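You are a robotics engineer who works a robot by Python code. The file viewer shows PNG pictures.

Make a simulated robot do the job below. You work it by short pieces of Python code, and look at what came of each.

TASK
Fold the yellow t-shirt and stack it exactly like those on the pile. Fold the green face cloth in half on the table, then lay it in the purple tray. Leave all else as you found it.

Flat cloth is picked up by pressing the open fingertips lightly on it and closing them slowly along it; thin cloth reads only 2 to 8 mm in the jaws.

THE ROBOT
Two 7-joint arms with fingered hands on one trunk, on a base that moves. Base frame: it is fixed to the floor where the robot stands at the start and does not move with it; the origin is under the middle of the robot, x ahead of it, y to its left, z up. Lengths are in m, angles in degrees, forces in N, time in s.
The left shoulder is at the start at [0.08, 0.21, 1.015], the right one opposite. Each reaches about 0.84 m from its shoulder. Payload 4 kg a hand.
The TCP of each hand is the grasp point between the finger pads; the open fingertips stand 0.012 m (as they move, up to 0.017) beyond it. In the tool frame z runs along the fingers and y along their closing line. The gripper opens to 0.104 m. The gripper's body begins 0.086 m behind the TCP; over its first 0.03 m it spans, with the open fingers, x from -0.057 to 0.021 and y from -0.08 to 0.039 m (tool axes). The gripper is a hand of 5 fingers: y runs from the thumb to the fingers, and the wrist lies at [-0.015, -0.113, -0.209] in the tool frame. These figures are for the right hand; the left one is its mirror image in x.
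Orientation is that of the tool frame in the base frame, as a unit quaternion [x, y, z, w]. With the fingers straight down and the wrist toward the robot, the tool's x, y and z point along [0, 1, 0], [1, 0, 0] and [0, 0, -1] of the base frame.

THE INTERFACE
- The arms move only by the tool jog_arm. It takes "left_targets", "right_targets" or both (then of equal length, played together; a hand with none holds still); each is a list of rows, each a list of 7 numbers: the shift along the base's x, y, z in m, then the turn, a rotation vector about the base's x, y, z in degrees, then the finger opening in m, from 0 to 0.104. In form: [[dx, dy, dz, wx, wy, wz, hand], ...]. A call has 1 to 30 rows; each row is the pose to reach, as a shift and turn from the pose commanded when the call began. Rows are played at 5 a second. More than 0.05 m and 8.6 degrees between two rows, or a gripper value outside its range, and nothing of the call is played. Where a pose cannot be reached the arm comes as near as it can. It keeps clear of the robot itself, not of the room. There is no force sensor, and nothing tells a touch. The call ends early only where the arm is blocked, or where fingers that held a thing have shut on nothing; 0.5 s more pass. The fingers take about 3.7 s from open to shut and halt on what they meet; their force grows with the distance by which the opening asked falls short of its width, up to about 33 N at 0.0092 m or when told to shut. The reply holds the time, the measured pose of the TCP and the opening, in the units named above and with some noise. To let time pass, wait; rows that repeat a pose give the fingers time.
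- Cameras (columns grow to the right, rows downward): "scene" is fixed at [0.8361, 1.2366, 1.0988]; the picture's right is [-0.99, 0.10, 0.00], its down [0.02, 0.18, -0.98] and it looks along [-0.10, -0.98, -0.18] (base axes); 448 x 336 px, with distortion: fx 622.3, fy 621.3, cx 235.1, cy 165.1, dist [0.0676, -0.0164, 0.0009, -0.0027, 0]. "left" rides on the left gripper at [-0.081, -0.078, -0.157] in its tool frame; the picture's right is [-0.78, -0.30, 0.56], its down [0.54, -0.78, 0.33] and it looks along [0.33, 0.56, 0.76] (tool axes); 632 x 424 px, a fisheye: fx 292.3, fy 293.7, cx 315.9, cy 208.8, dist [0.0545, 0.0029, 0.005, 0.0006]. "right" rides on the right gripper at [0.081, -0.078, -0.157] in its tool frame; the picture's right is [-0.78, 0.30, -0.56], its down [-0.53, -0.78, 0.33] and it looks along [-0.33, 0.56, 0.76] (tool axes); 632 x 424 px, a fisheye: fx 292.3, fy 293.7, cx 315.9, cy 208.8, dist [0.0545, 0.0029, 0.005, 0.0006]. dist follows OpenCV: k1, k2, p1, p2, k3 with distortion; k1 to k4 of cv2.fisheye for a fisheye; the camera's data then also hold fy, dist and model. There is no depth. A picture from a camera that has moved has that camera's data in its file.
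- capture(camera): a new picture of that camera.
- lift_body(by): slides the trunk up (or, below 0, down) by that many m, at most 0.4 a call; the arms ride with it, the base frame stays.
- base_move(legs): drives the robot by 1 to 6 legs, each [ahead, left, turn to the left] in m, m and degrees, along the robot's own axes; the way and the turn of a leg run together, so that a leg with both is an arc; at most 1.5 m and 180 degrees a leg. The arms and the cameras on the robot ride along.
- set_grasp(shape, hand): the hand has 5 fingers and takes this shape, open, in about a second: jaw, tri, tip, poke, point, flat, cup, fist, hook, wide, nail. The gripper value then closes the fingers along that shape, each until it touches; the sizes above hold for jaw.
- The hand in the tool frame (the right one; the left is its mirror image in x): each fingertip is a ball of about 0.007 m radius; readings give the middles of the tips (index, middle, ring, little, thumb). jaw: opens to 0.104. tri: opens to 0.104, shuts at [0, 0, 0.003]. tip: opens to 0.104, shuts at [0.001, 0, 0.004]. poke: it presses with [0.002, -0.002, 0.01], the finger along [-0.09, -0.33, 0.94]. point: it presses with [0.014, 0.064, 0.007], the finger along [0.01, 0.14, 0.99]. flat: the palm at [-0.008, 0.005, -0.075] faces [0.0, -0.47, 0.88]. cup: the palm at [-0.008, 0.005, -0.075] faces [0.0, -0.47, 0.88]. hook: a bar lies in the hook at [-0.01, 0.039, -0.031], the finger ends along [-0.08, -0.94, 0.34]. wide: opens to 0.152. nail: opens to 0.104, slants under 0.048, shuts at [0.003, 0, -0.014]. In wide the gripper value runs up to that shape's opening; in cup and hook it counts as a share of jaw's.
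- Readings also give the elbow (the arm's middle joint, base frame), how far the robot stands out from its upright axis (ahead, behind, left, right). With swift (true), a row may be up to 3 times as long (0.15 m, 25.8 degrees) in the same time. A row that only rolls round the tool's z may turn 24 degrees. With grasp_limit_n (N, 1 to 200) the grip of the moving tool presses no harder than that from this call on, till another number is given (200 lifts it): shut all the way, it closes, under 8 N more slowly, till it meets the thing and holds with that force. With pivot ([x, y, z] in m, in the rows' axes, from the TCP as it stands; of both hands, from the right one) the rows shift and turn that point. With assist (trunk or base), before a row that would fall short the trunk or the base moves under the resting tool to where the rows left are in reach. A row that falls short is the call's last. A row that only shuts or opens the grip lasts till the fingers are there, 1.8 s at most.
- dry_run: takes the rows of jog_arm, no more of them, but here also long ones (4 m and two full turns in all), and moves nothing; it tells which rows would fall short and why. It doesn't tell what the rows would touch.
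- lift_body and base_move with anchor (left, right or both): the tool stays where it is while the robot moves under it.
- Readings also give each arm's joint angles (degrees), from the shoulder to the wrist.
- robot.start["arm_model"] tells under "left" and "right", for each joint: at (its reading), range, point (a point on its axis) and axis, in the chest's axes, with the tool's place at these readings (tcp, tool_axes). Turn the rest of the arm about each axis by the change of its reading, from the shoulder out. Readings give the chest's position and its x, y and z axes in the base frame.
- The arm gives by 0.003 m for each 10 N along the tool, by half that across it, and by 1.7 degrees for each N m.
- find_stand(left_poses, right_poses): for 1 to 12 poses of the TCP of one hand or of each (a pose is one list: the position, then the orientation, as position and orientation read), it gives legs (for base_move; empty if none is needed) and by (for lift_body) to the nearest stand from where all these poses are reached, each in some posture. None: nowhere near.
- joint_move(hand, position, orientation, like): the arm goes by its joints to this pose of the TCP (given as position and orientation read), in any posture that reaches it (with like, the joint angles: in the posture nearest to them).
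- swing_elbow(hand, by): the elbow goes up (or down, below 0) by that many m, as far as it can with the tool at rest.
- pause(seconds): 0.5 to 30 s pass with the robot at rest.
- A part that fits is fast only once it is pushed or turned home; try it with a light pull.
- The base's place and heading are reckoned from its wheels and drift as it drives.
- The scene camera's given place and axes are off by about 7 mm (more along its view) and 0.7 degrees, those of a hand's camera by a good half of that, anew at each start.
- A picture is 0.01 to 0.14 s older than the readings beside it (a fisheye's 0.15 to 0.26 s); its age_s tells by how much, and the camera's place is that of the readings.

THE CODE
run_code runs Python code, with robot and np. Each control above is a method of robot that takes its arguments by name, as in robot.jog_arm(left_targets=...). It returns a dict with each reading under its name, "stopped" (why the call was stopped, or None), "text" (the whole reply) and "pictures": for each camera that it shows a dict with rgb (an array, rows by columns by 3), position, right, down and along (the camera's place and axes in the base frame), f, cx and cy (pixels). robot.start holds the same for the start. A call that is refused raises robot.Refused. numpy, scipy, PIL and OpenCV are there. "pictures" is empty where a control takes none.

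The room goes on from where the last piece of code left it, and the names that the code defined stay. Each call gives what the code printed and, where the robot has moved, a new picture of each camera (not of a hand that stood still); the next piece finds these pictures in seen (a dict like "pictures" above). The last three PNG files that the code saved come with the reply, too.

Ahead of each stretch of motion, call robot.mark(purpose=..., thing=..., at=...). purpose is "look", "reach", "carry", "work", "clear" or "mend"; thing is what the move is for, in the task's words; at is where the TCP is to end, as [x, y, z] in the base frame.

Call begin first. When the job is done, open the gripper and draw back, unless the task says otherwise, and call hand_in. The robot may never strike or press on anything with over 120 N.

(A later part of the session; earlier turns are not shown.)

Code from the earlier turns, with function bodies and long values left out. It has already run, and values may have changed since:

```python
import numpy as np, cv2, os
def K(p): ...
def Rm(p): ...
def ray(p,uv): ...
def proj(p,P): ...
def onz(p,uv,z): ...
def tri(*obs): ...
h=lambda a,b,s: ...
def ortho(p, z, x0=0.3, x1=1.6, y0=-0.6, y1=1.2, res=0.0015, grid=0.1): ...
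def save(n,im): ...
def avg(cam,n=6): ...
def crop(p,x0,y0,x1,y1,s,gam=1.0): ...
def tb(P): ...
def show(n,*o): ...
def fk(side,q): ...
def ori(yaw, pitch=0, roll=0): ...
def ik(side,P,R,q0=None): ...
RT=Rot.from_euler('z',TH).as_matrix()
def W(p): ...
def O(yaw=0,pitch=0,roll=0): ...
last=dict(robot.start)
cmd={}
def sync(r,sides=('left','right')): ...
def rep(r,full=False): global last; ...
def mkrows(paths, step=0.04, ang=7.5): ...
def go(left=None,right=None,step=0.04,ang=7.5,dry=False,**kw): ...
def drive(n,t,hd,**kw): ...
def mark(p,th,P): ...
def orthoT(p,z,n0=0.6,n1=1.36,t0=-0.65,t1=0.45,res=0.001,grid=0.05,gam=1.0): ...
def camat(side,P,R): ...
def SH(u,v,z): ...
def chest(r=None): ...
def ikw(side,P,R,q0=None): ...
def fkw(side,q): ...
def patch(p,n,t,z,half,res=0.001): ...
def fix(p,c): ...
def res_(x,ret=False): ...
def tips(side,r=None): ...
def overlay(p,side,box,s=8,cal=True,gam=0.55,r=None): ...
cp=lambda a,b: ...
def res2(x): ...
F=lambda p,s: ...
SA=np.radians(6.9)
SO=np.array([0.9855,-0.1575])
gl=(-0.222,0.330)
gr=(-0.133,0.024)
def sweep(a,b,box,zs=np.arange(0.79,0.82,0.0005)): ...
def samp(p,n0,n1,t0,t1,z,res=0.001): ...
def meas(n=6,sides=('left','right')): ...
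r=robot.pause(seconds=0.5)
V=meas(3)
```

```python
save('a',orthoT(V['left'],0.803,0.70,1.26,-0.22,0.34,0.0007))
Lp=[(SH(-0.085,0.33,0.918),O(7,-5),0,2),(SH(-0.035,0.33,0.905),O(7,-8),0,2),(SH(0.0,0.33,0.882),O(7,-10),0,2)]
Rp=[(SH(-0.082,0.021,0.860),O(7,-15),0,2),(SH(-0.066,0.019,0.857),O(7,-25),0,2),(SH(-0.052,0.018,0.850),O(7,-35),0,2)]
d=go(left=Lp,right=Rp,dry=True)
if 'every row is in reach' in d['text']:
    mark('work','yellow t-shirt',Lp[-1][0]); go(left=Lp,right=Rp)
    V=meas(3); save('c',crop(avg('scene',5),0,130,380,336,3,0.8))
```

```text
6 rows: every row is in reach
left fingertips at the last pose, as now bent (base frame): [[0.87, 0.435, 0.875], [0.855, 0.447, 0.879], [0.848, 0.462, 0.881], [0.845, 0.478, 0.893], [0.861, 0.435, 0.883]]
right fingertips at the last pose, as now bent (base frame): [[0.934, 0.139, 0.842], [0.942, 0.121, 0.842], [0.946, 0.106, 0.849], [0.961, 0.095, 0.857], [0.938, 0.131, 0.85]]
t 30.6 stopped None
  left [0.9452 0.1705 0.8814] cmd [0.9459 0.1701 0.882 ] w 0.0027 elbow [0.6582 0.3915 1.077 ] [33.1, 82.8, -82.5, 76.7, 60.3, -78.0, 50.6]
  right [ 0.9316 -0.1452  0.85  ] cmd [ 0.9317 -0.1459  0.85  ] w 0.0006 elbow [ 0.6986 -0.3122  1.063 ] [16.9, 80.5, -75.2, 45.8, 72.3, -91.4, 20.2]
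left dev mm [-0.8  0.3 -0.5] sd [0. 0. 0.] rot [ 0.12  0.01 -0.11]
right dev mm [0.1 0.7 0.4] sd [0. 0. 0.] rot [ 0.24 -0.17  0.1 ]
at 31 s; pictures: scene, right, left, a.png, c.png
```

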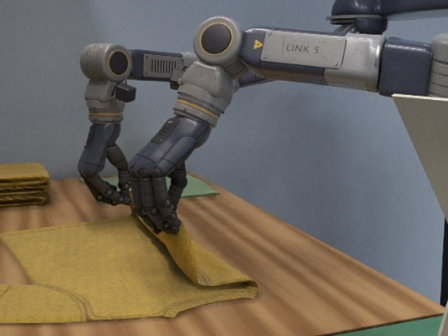

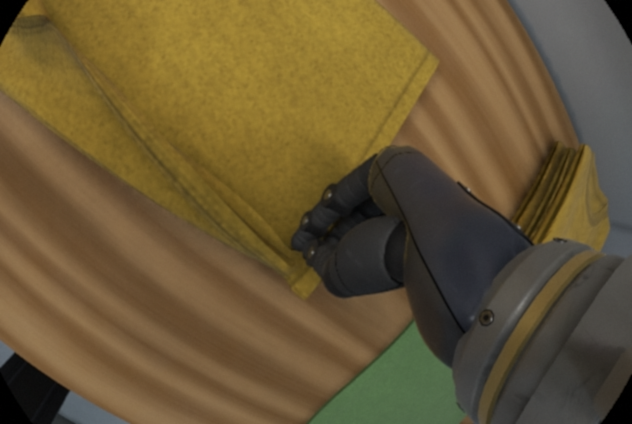

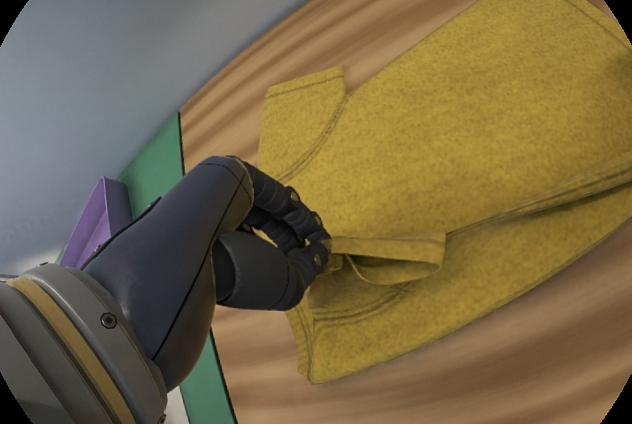

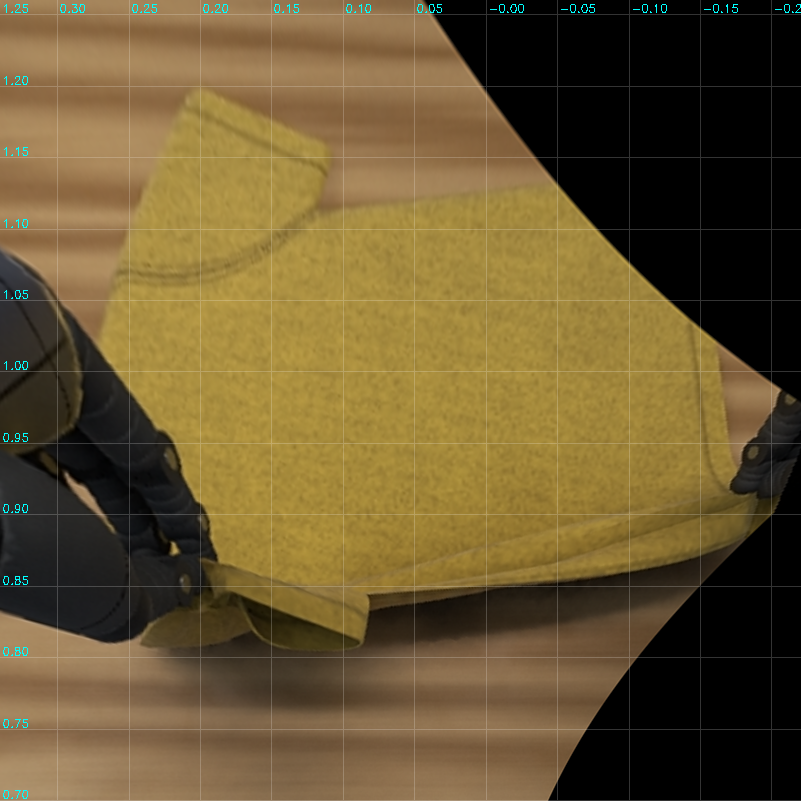

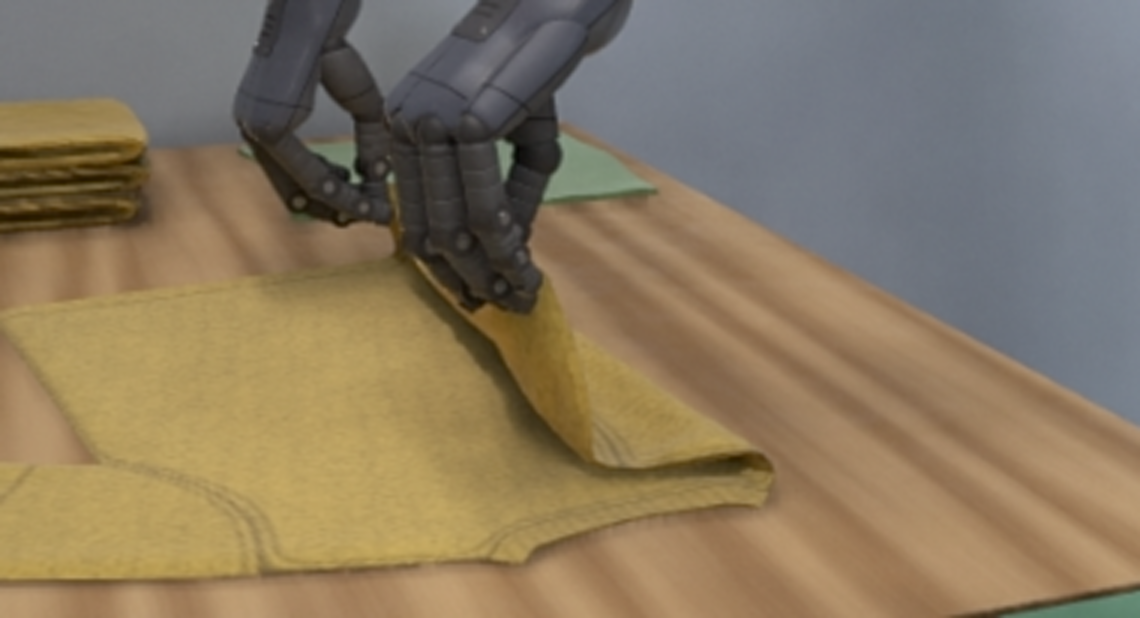

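```python
def orthoS(p,z,u0=-0.2,u1=0.3,v0=-0.06,v1=0.5,res=0.0006,grid=0.05,gam=0.85,lines=(-0.086,0.086)):
    us=np.arange(u1,u0,-res); vs=np.arange(v1,v0,-res); U,Vv=np.meshgrid(us,vs,indexing='ij')
    X=SO[0]+U*np.cos(SA)-Vv*np.sin(SA); Y=SO[1]+U*np.sin(SA)+Vv*np.cos(SA)
    uv=proj(p,np.stack([X.ravel(),Y.ravel(),np.full(X.size,z)],1)@RT.T).astype(np.float32)
    im=cv2.remap(p['rgb'],uv[:,0].reshape(X.shape),uv[:,1].reshape(X.shape),cv2.INTER_CUBIC,borderValue=0)
    im=np.ascontiguousarray((255*(im/255.)**gam).astype(np.uint8)); ov=im.copy()
    gn=np.arange(np.ceil(u0/grid)*grid,u1,grid); gt=np.arange(np.ceil(v0/grid)*grid,v1,grid)
    for x in gn: r=int(round((u1-x)/res)); cv2.line(ov,(0,r),(im.shape[1],r),(255,255,255),1)
    for y in gt: c=int(round((v1-y)/res)); cv2.line(ov,(c,0),(c,im.shape[0]),(255,255,255),1)
    for x in lines: r=int(round((u1-x)/res)); cv2.line(ov,(0,r),(im.shape[1],r),(255,0,0),2)
    im=cv2.addWeighted(im,0.75,ov,0.25,0)
    for x in gn: cv2.putText(im,f'{x:.2f}',(2,int(round((u1-x)/res))-2),0,0.38,(0,255,255),1)
    for y in gt: cv2.putText(im,f'{y:.2f}',(int(round((v1-y)/res))+2,12),0,0.38,(0,255,255),1)
    return im
save('a',orthoS(V['left'],0.808)); save('b',orthoS(V['right'],0.808)); save('c',crop(V['right'],120,130,380,330,4,0.7))
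```

```text
at 31 s; pictures: a.png, b.png, c.png
```

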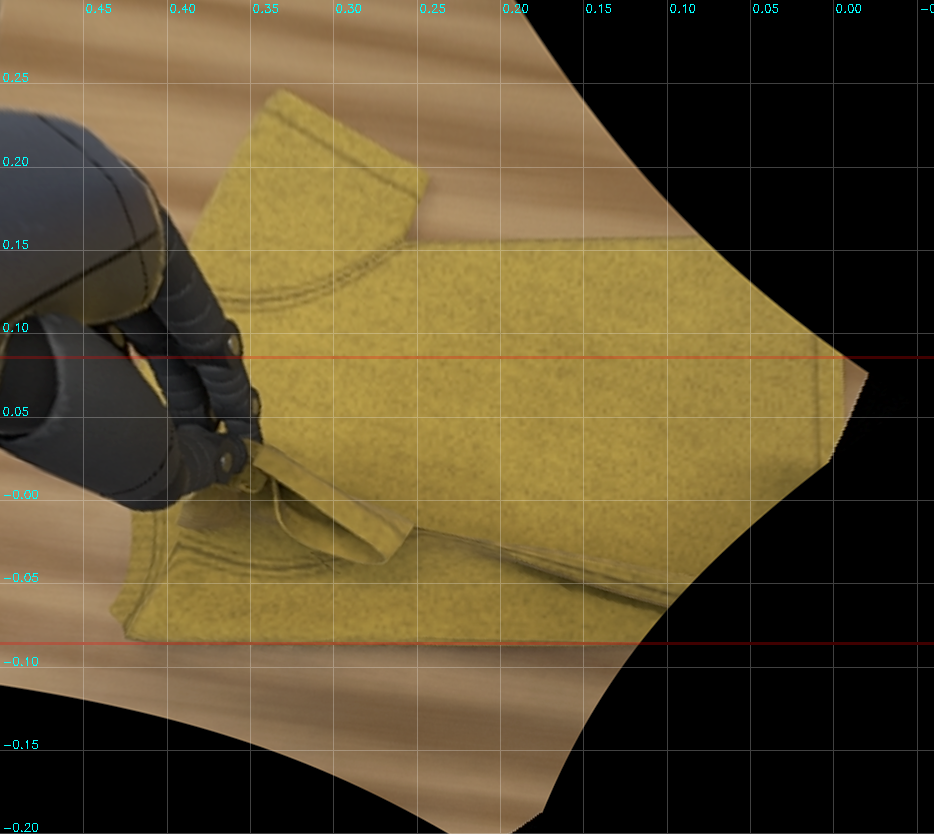

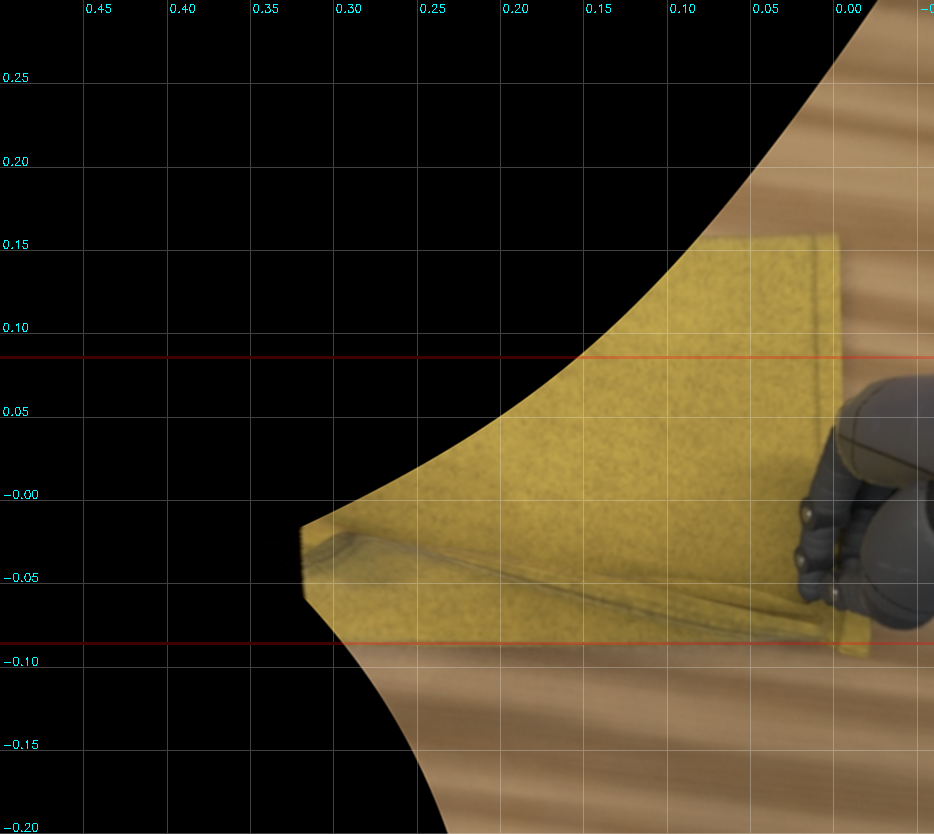

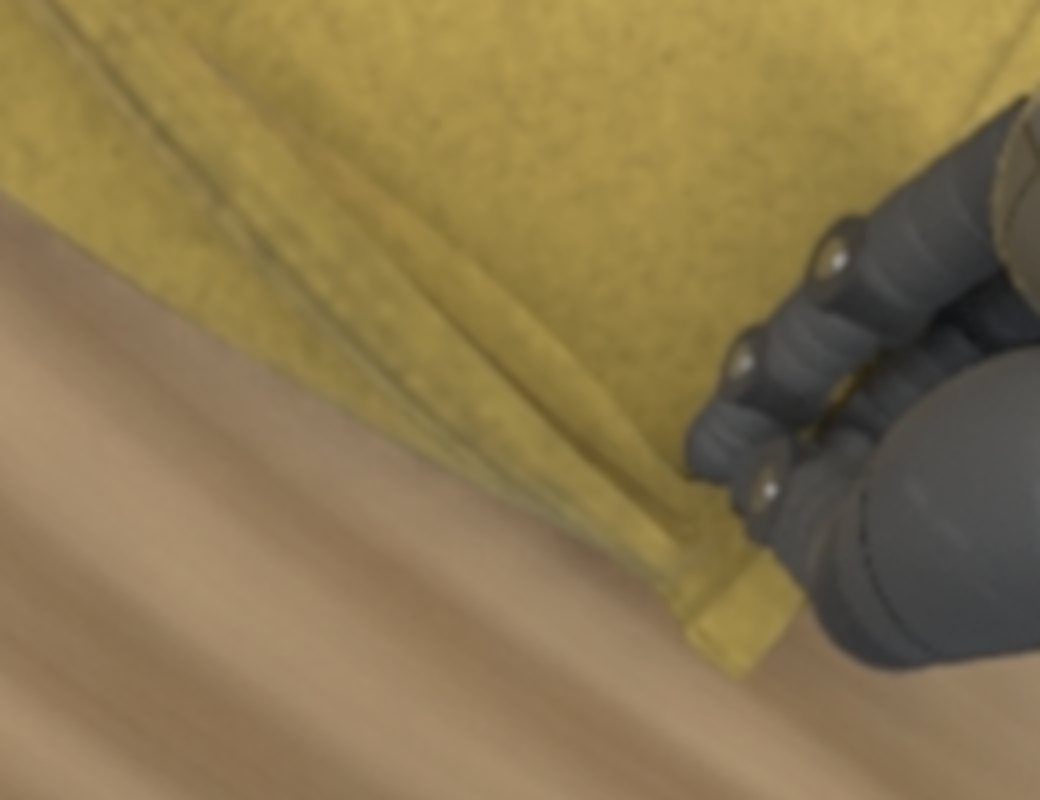

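```python
Lp=[(SH(0.016,0.33,0.855),O(7,-12),0,3),(SH(0.022,0.33,0.830),O(7,-14),0,3),(SH(0.026,0.33,0.832),O(7,-14),0.03,6)]
Rp=[(SH(-0.044,0.018,0.843),O(7,-36),0,3),(SH(-0.040,0.018,0.836),O(7,-36),0,3),(SH(-0.030,0.018,0.838),O(7,-33),0.03,6)]
d=go(left=Lp,right=Rp,dry=True)
if 'every row is in reach' in d['text']:
    mark('work','yellow t-shirt',Lp[-1][0]); go(left=Lp,right=Rp)
    V=meas(3); save('a',orthoS(V['left'],0.808)); save('b',crop(V['right'],120,130,380,330,4,0.7)); save('c',crop(avg('scene',5),0,130,380,336,3,0.8))
```

```text
12 rows: every row is in reach
left fingertips at the last pose, as now bent (base frame): [[0.893, 0.445, 0.824], [0.879, 0.457, 0.829], [0.872, 0.473, 0.831], [0.87, 0.489, 0.842], [0.885, 0.446, 0.833]]
right fingertips at the last pose, as now bent (base frame): [[0.954, 0.148, 0.831], [0.963, 0.13, 0.83], [0.966, 0.115, 0.837], [0.981, 0.104, 0.846], [0.958, 0.14, 0.838]]
t 34.2 stopped None
  left [0.9706 0.1737 0.832 ] cmd [0.9717 0.1732 0.832 ] w 0.0304 elbow [0.6709 0.3678 1.057 ] [28.0, 79.0, -83.8, 63.5, 61.7, -73.5, 43.9]
  right [ 0.9535 -0.1432  0.8379] cmd [ 0.9536 -0.1432  0.838 ] w 0.0296 elbow [ 0.7057 -0.2956  1.067 ] [13.4, 81.3, -77.1, 38.4, 73.3, -87.3, 16.9]
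left dev mm [-1.3  0.3 -0. ] sd [0. 0. 0.] rot [-0.13  0.02 -0.08]
right dev mm [ 0.2 -0.   0.2] sd [0. 0. 0.] rot [-0.1   0.29  0.17]
at 34 s; pictures: scene, right, left, a.png, b.png, c.png
```

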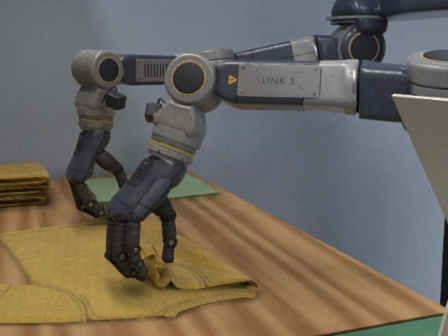

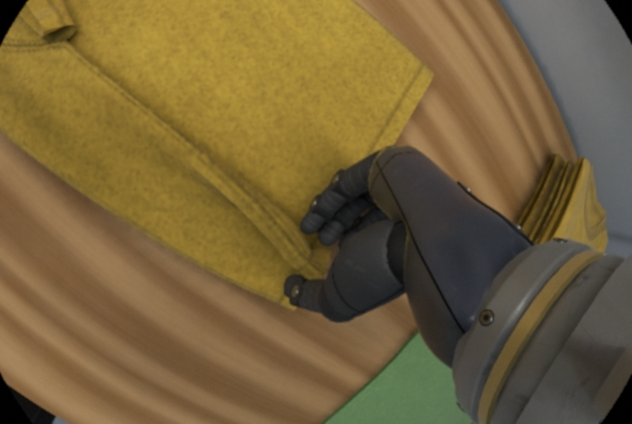

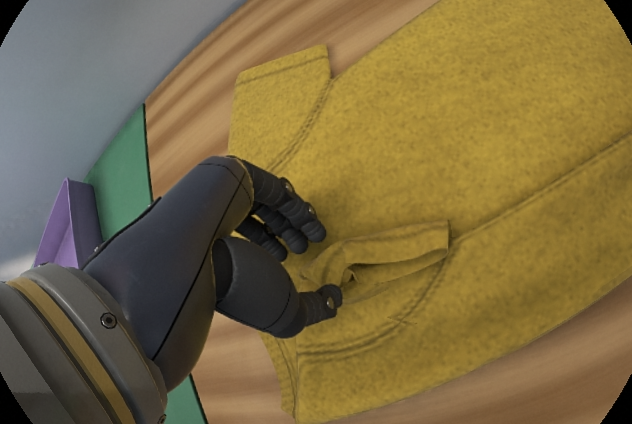

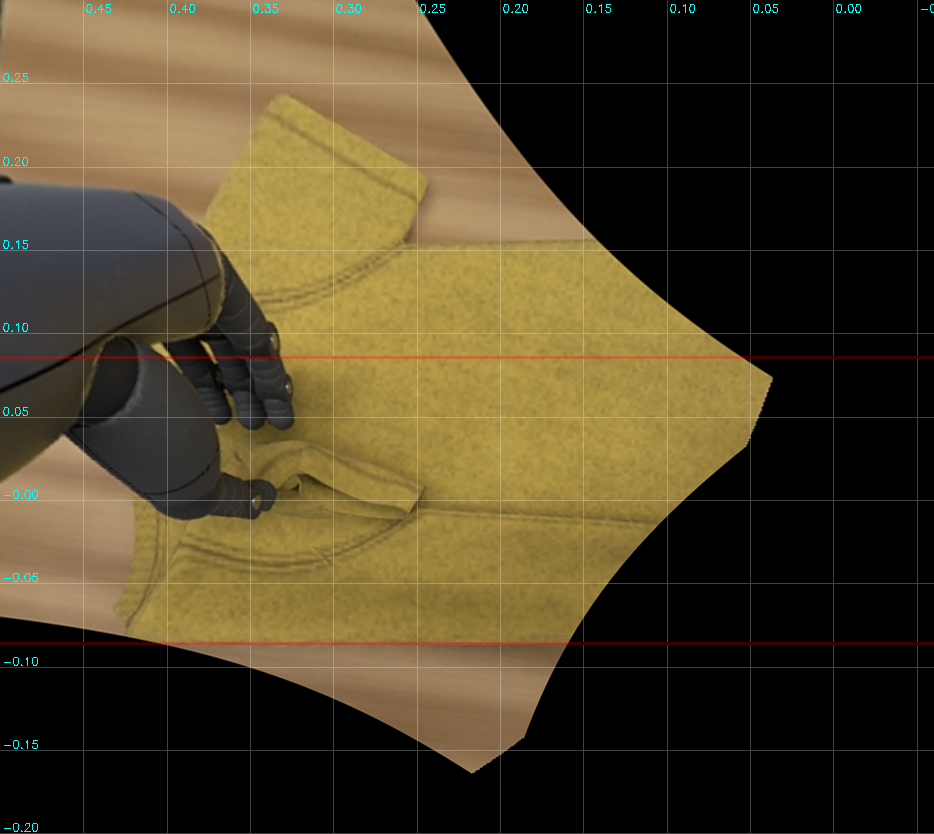

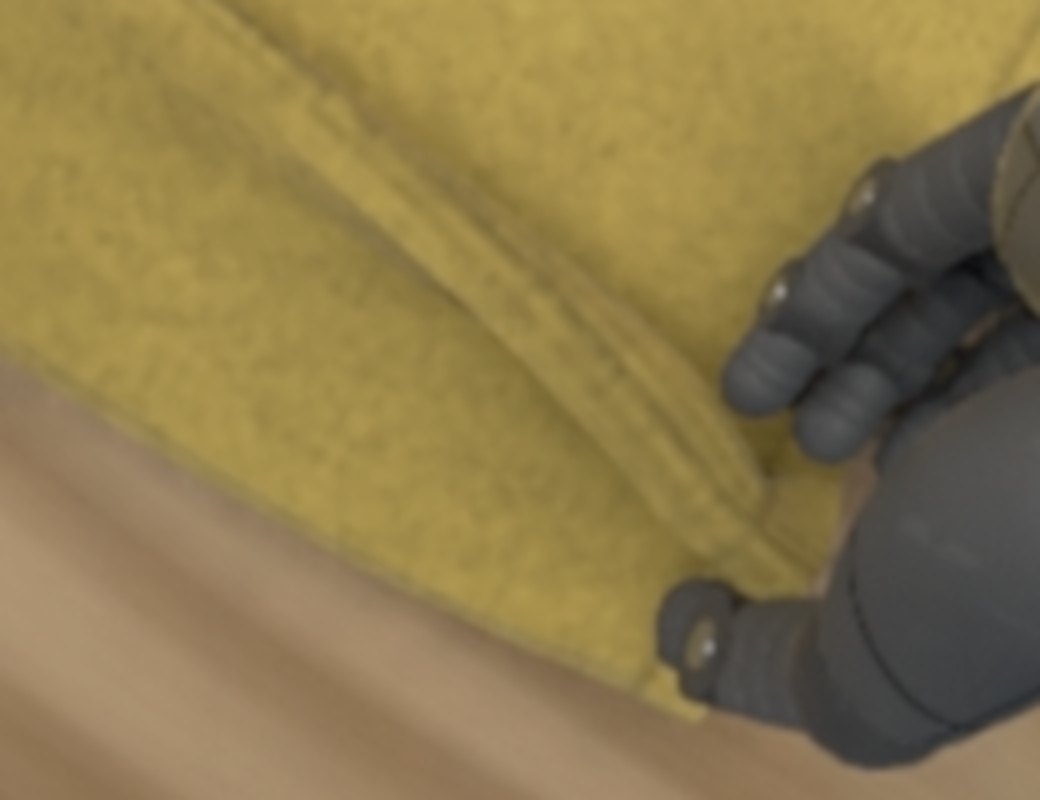

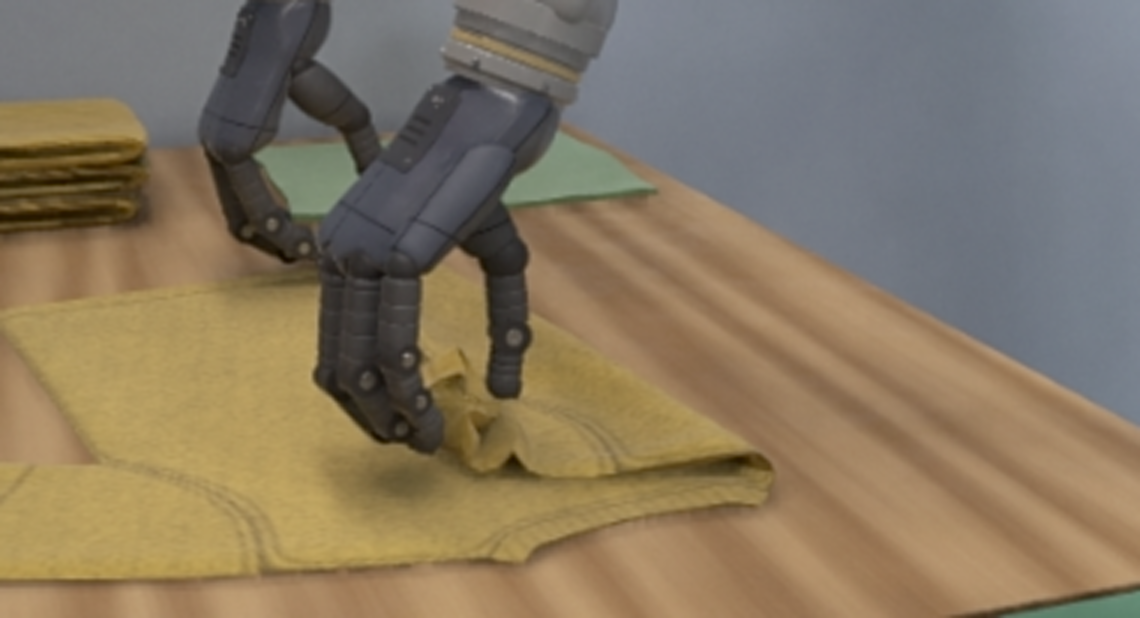

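```python
def byth(u,v,z,R,g):   # TCP pose that puts the thumb's tip at (u,v,z)
    return SH(u,v,z)-R@np.array([0,-(g/2+0.0078),0.003])
def byfi(u,v,z,R,g):   # TCP pose that puts the middle between index and middle tips at (u,v,z)
    return SH(u,v,z)-R@np.array([0,(g/2+0.007),0.004])
g=0.045
Lp=[(byth(-0.012,0.328,0.832,O(7,0),g),O(7,0),g,4),(byth(-0.016,0.326,0.820,O(7,12),g),O(7,12),g,2),(byth(0.068,0.326,0.818,O(7,14),g),O(7,14),g,7),(byth(0.085,0.326,0.86,O(7,14),g),O(7,14),g,2)]
Rp=[(byth(-0.058,0.022,0.838,O(7,-3),g),O(7,-3),g,4),(byth(-0.062,0.022,0.820,O(7,12),g),O(7,12),g,2),(byth(0.005,0.022,0.818,O(7,14),g),O(7,14),g,7),(byth(0.03,0.022,0.86,O(7,14),g),O(7,14),g,2)]
d=go(left=Lp,right=Rp,dry=True)
if 'every row is in reach' in d['text']:
    mark('work','yellow t-shirt',Lp[-1][0]); go(left=Lp,right=Rp)
    V=meas(3); save('a',orthoS(V['left'],0.808)); save('b',orthoS(V['right'],0.808)); save('c',crop(avg('scene',5),0,130,380,336,3,0.8))
```

```text
15 rows: every row is in reach
left fingertips at the last pose, as now bent (base frame): [[0.984, 0.482, 0.872], [0.977, 0.497, 0.872], [0.97, 0.512, 0.876], [0.962, 0.526, 0.888], [0.941, 0.469, 0.862]]
right fingertips at the last pose, as now bent (base frame): [[1.051, 0.193, 0.872], [1.058, 0.177, 0.872], [1.064, 0.162, 0.876], [1.069, 0.148, 0.888], [1.014, 0.169, 0.862]]
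t 37.7 stopped None
  left [1.058  0.1791 0.8703] cmd [1.0592 0.1798 0.8702] w 0.045 elbow [0.6683 0.3728 1.063 ] [29.0, 79.6, -89.3, 66.6, 37.4, -54.1, 60.4]
  right [ 1.0409 -0.1281  0.8704] cmd [ 1.0411 -0.1286  0.8702] w 0.0435 elbow [ 0.661  -0.3678  1.03  ] [29.9, 73.6, -81.4, 70.8, 39.6, -50.9, 43.3]
left dev mm [-1.2 -0.6  0.1] sd [0. 0. 0.] rot [ 0.15  0.18 -0.03]
right dev mm [-0.2  0.4 -0.1] sd [0. 0. 0.] rot [0.06 0.26 0.22]
at 38 s; pictures: scene, right, left, a.png, b.png, c.png
```

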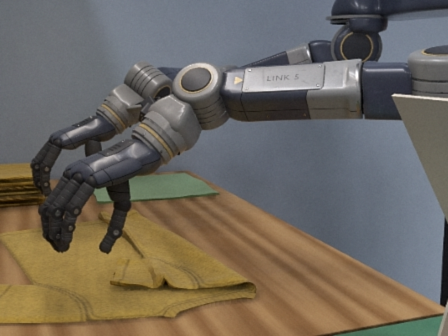

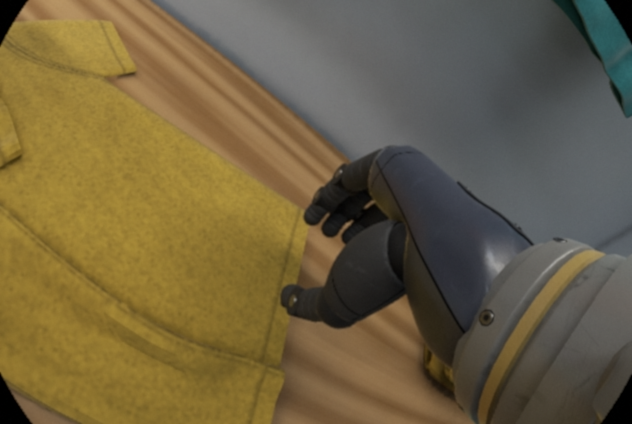

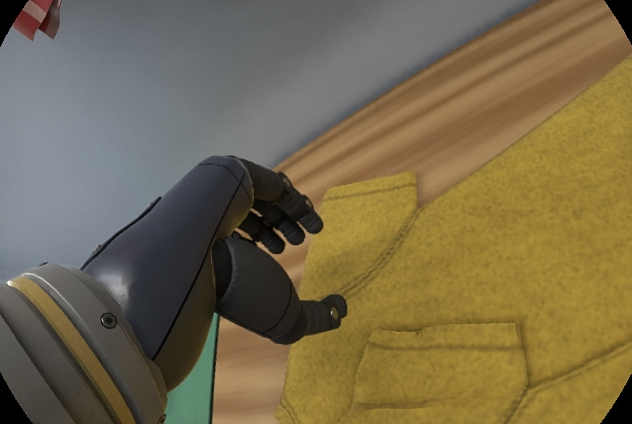

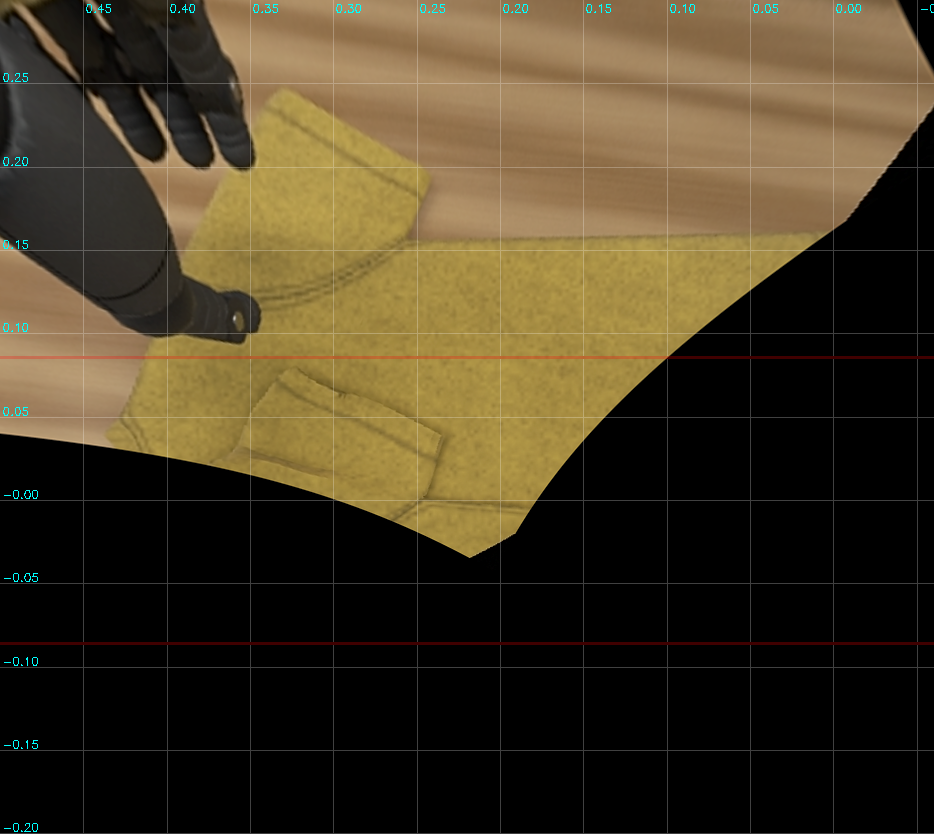

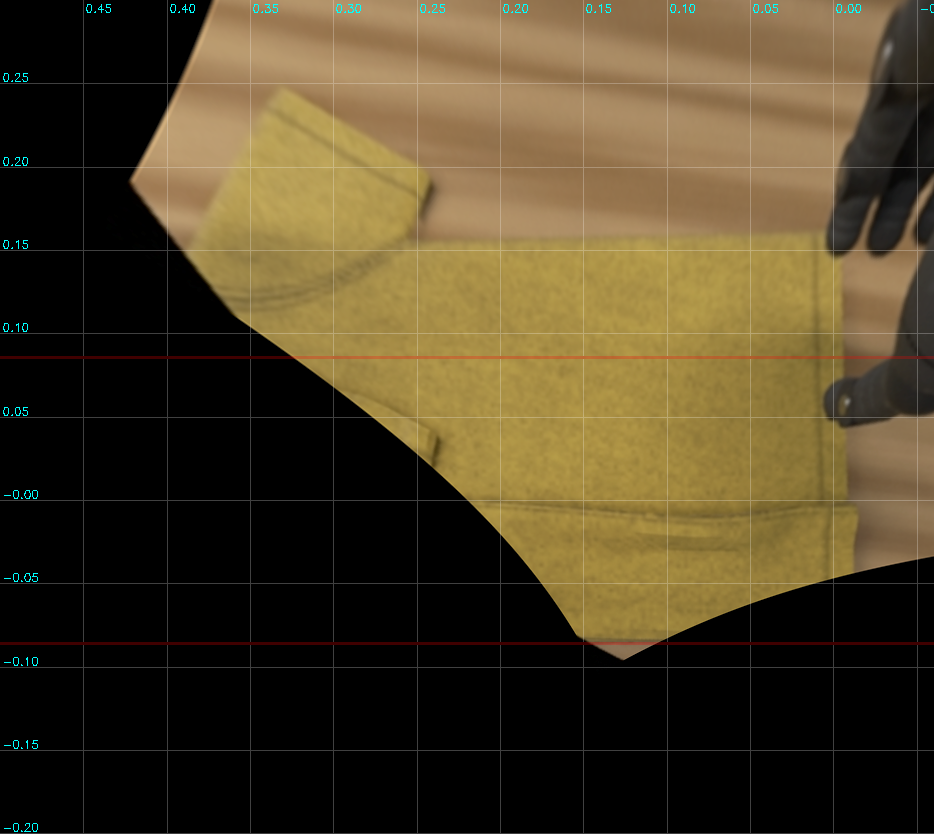

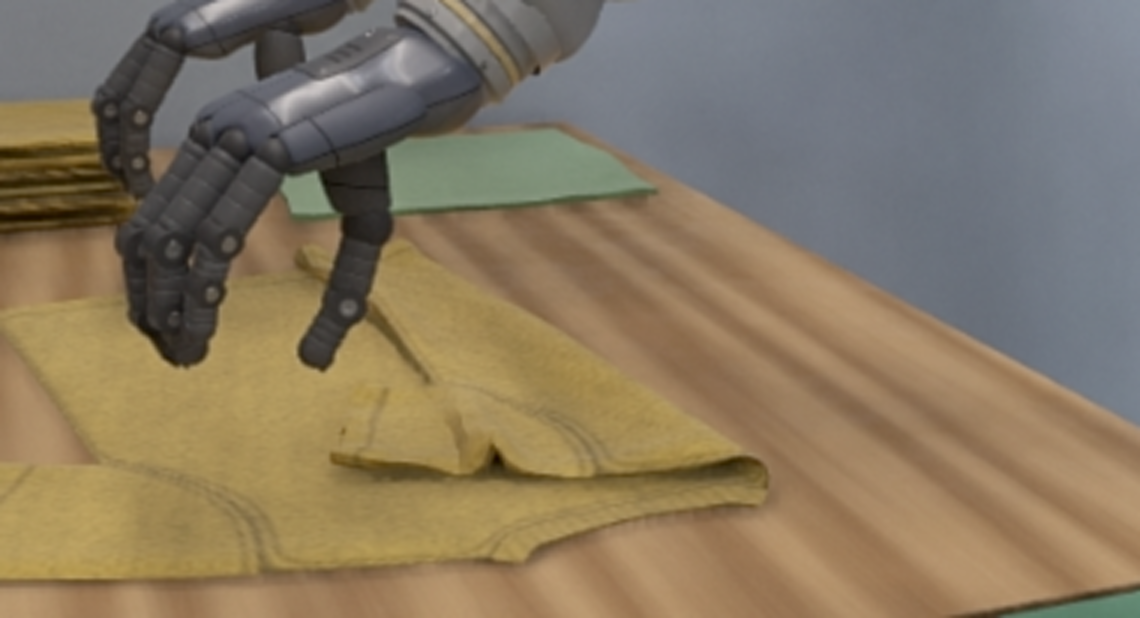

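```python
mark('reach','yellow t-shirt',SH(0.225,0.328,0.85))
r=drive(0.42,-0.03,0)
go(left=[(SH(0.222,0.326,0.85),O(7,2),0.026)],right=[(SH(0.140,0.024,0.85),O(7,2),0.026)])
V=meas(3); save('a',orthoS(V['left'],0.804,0.0,0.32,0.15,0.45,0.0004,0.02)); save('b',orthoS(V['right'],0.804,-0.05,0.25,-0.06,0.3,0.0004,0.02))
```

```text
t 39.4 stopped None
  left [1.1367 0.1495 0.8704] cmd [1.1367 0.1495 0.8704] w 0.045 elbow [0.7482 0.3434 1.063 ] [29.1, 79.5, -89.3, 66.9, 37.3, -54.1, 60.5]
  right [ 1.1196 -0.158   0.8702] cmd [ 1.1196 -0.158   0.8702] w 0.0435 elbow [ 0.7406 -0.398   1.029 ] [30.1, 73.5, -81.5, 71.0, 39.4, -50.9, 43.4]
base [ 0.4154 -0.0295  0.    ] 0.0 [0.77, 0.27, 0.44, 0.44]
t 40.4 stopped None
  left [1.1668 0.1928 0.8505] cmd [1.1667 0.1928 0.85  ] w 0.03 elbow [0.7661 0.3129 1.068 ] [22.3, 80.8, -83.8, 42.5, 58.6, -53.1, 34.2]
  right [ 1.1218 -0.117   0.8504] cmd [ 1.1216 -0.1169  0.85  ] w 0.0298 elbow [ 0.7738 -0.3433  1.044 ] [17.5, 76.6, -79.1, 56.1, 50.8, -58.2, 36.1]
left dev mm [ 0.  -0.1  0.6] sd [0. 0. 0.] rot [-0.24 -0.05 -0.08]
right dev mm [ 0.1 -0.2  0.3] sd [0. 0. 0.] rot [-0.19 -0.08  0.22]
at 40 s; pictures: scene, right, left, a.png, b.png
```

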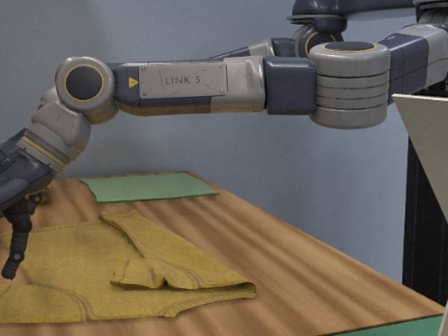

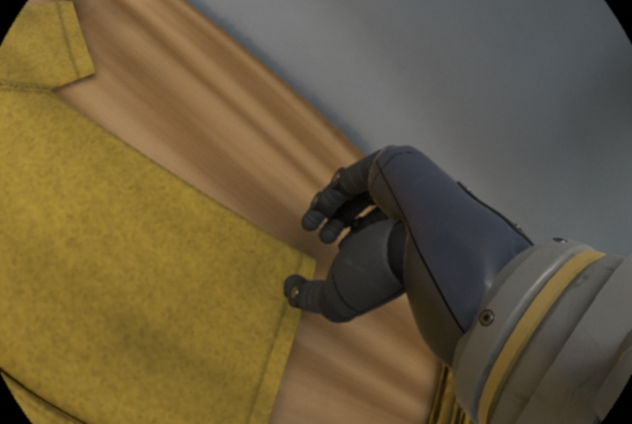

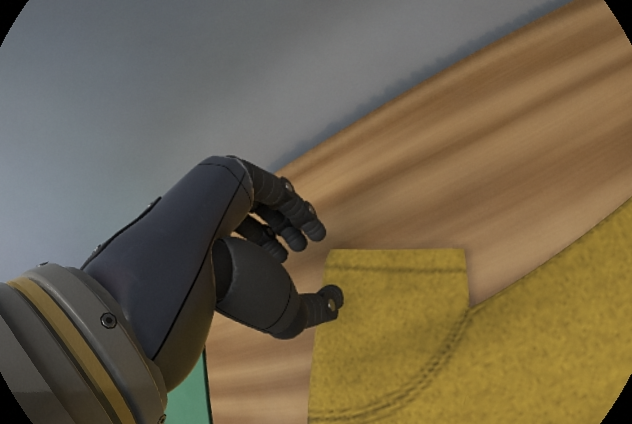

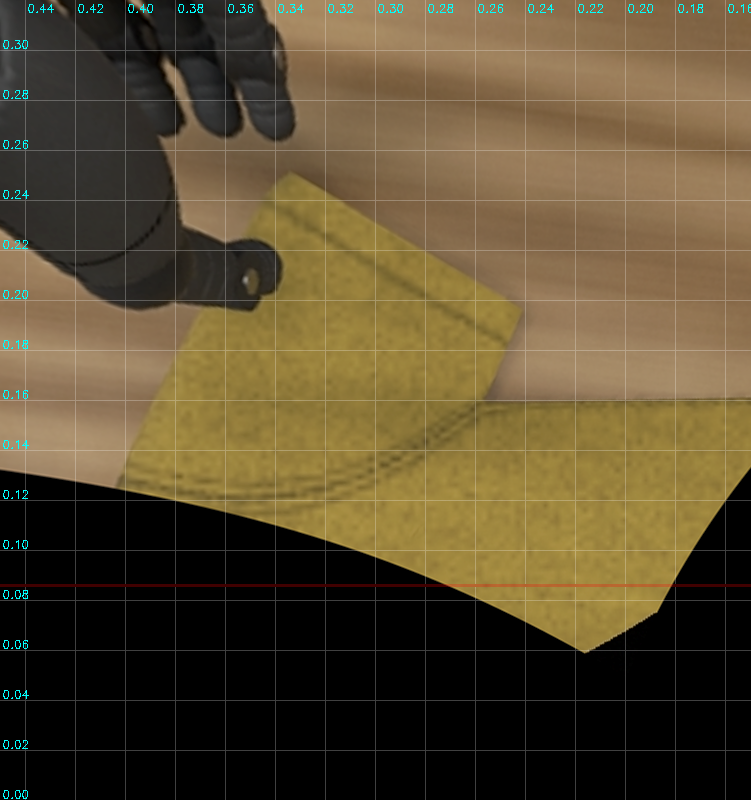

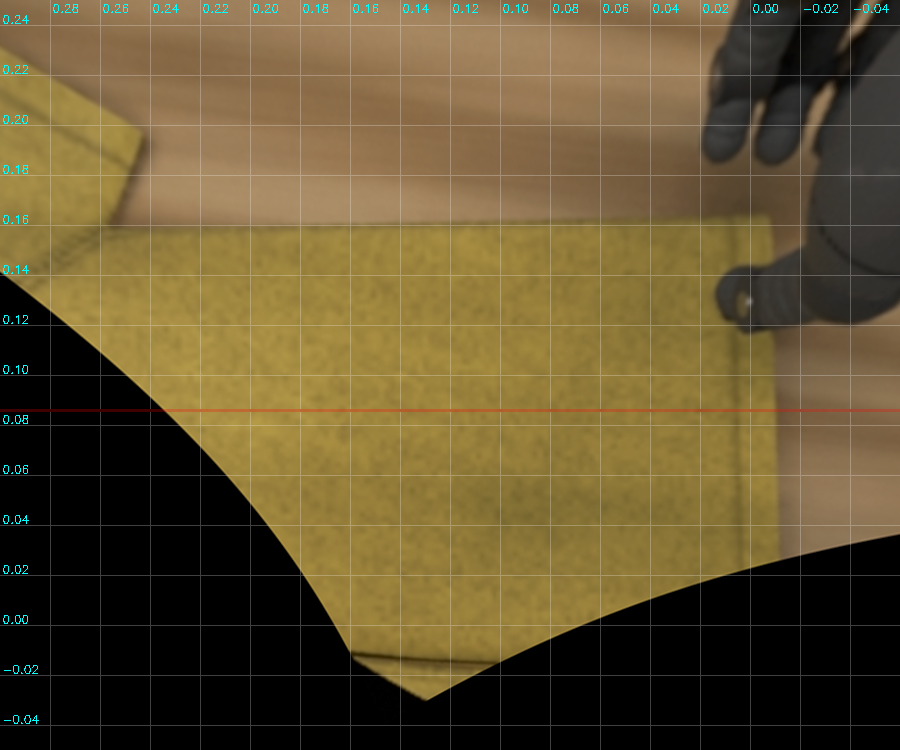

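```python
gl=(0.219,0.326); gr=(0.141,0.020); Rz=O(7,1.5)
mark('reach','yellow t-shirt',SH(*gl,0.811))
Lp=[(SH(*gl,0.822),Rz,0.028,2),(SH(*gl,0.811),Rz,0.028,3),(SH(*gl,0.811),Rz,0.028,1)]
Rp=[(SH(*gr,0.822),Rz,0.028,2),(SH(*gr,0.811),Rz,0.028,3),(SH(*gr,0.811),Rz,0.028,1)]
Lp+=[(SH(gl[0]-0.015,gl[1],0.811),Rz,0.0,8),(SH(gl[0]-0.015,gl[1],0.811),Rz,0.0,2)]
Rp+=[(SH(gr[0]-0.015,gr[1],0.811),Rz,0.0,8),(SH(gr[0]-0.015,gr[1],0.811),Rz,0.0,2)]
go(left=Lp,right=Rp)
print(last['left_fingertips'],last['right_fingertips']); print(tips('left')[:,2],tips('right')[:,2])
V=meas(3)
save('a',crop(V['left'],250,150,450,340,5,0.7)); save('b',crop(V['right'],220,170,400,340,5,0.7))
```

```text
t 44.7 stopped stopped in row 16 (left hand): the held thing left the tool; the commanded pose is now the measured one
  left [1.1494 0.1919 0.8142] cmd [1.1489 0.1906 0.811 ] w 0.0 elbow [0.7576 0.3228 1.051 ] [24.7, 77.5, -87.0, 47.0, 55.2, -51.1, 38.8]
  right [ 1.1086 -0.1208  0.8129] cmd [ 1.1082 -0.1225  0.811 ] w 0.0023 elbow [ 0.7642 -0.3509  1.026 ] [19.5, 72.7, -81.7, 58.3, 48.1, -55.3, 38.5]
time_s: 44.7
left_position: [1.0449, 0.5159, 0.8142]
left_orientation: [0.546, 0.838, 0.014, 0.006]
left_grip_width: 0.0
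left_shape: jaw
left_fingertips: [[-0.0074, 0.0037, 0.0052], [0.0119, 0.0008, 0.0047], [0.0271, 0.0002, -0.0009], [0.0426, 0.0011, -0.0118], [0.0006, 0.0106, -0.0013]]
left_joint angles: [24.7, 77.5, -87.0, 47.0, 55.2, -51.1, 38.8]
left_elbow: [0.632, 0.528, 1.051]
right_position: [1.0962, 0.2048, 0.8129]
right_orientation: [0.545, 0.839, 0.012, 0.007]
right_grip_width: 0.0023
right_shape: jaw
right_fingertips: [[0.0056, 0.0118, 0.0034], [-0.0127, 0.0069, 0.003], [-0.0271, 0.0044, -0.0003], [-0.0416, 0.0057, -0.0124], [0.0003, 0.0019, 0.0]]
right_joint angles: [19.5, 72.7, -81.7, 58.3, 48.1, -55.3, 38.5]
right_elbow: [0.833, -0.115, 1.026]
left joints allow a turn about the tool's z of: [50.0, -60.0]
right joints allow a turn about the tool's z of: [70.0, -70.0]
trunk travel left (down, up): [-0.493, 0.347]
robot x, y, heading: [0.4062, 0.0918, 16.9]
stands out: [0.77, 0.27, 0.42, 0.4]
chest position: [0.4143, 0.0958, 1.1174]
chest axes: [[0.9565, 0.2916, -0.0031], [-0.2916, 0.9565, -0.0003], [0.0029, 0.0012, 1.0]]
stopped in row 16 (left hand): the held thing left the tool; the commanded pose is now the measured one
OFF TARGET []
time_s: 44.7
left_position: [1.0449, 0.5159, 0.8142]
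left_orientation: [0.546, 0.838, 0.014, 0.006]
left_grip_width: 0.0
left_shape: jaw
left_fingertips: [[-0.0074, 0.0037, 0.0052], [0.0119, 0.0008, 0.0047], [0.0271, 0.0002, -0.0009], [0.0426, 0.0011, -0.0118], [0.0006, 0.0106, -0.0013]]
left_joint angles: [24.7, 77.5, -87.0, 47.0, 55.2, -51.1, 38.8]
left_elbow: [0.632, 0.528, 1.051]
right_position: [1.0962, 0.2048, 0.8129]
right_orientation: [0.545, 0.839, 0.012, 0.007]
right_grip_width: 0.0023
right_shape: jaw
right_fingertips: [[0.0056, 0.0118, 0.0034], [-0.0127, 0.0069, 0.003], [-0.0271, 0.0044, -0.0003], [-0.0416, 0.0057, -0.0124], [0.0003, 0.0019, 0.0]]
right_joint angles: [19.5, 72.7, -81.7, 58.3, 48.1, -55.3, 38.5]
right_elbow: [0.833, -0.115, 1.026]
left joints allow a turn about the tool's z of: [50.0, -60.0]
right joints allow a turn about the tool's z of: [70.0, -70.0]
trunk travel left (down, up): [-0.493, 0.347]
robot x, y, heading: [0.4062, 0.0918, 16.9]
stands out: [0.77, 0.27, 0.42, 0.4]
chest position: [0.4143, 0.0958, 1.1174]
chest axes: [[0.9565, 0.2916, -0.0031], [-0.2916, 0.9565, -0.0003], [0.0029, 0.0012, 1.0]]
stopped in row 16 (left hand): the held thing left the tool; the commanded pose is now the measured one
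Traceback (most recent call last):
  File "code30", line 8, in <module>
    go(left=Lp,right=Rp)
    ~~^^^^^^^^^^^^^^^^^^
  File "code7", line 44, in go
    print('OFF TARGET',bad); print(r['text']); sync(r,list(cur)); raise RuntimeError('off target')
                                                                  ^^^^^^^^^^^^^^^^^^^^^^^^^^^^^^^^
RuntimeError: off target
at 45 s; pictures: scene, right, left
```

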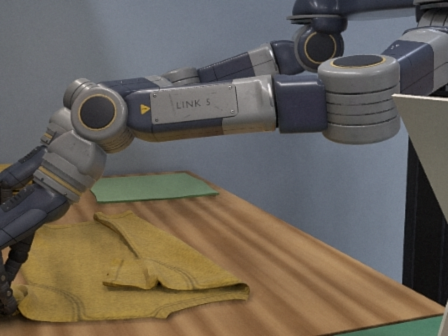

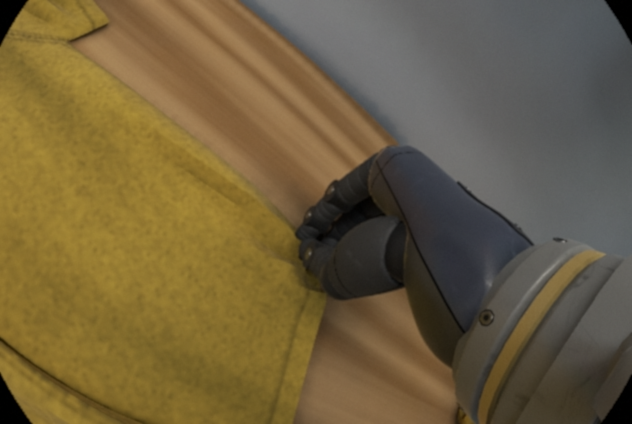

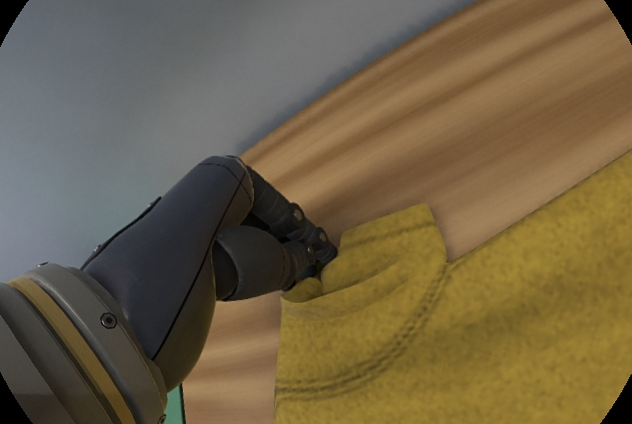

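```python
cmd['left'][2]=0; cmd['right'][2]=0
V=meas(4)
save('a',overlay(avg('left',4),'left',(260,190,380,330),gam=0.5)); save('b',crop(V['right'],220,170,400,340,5,0.6)); save('c',crop(avg('scene',6),0,230,120,336,8,0.6))
print(tips('left')[:,2],tips('right')[:,2])
```

```text
left dev mm [-0.1 -0.6  0.4] sd [0. 0. 0.] rot [-0.09  0.03 -0.17]
right dev mm [-0.1 -0.9  0.2] sd [0. 0. 0.] rot [-0.05 -0.07 -0.02]
[0.8091 0.8096 0.8152 0.8263 0.8158] [0.8098 0.8101 0.8133 0.8254 0.813 ]
at 56 s; pictures: a.png, b.png, c.png
```

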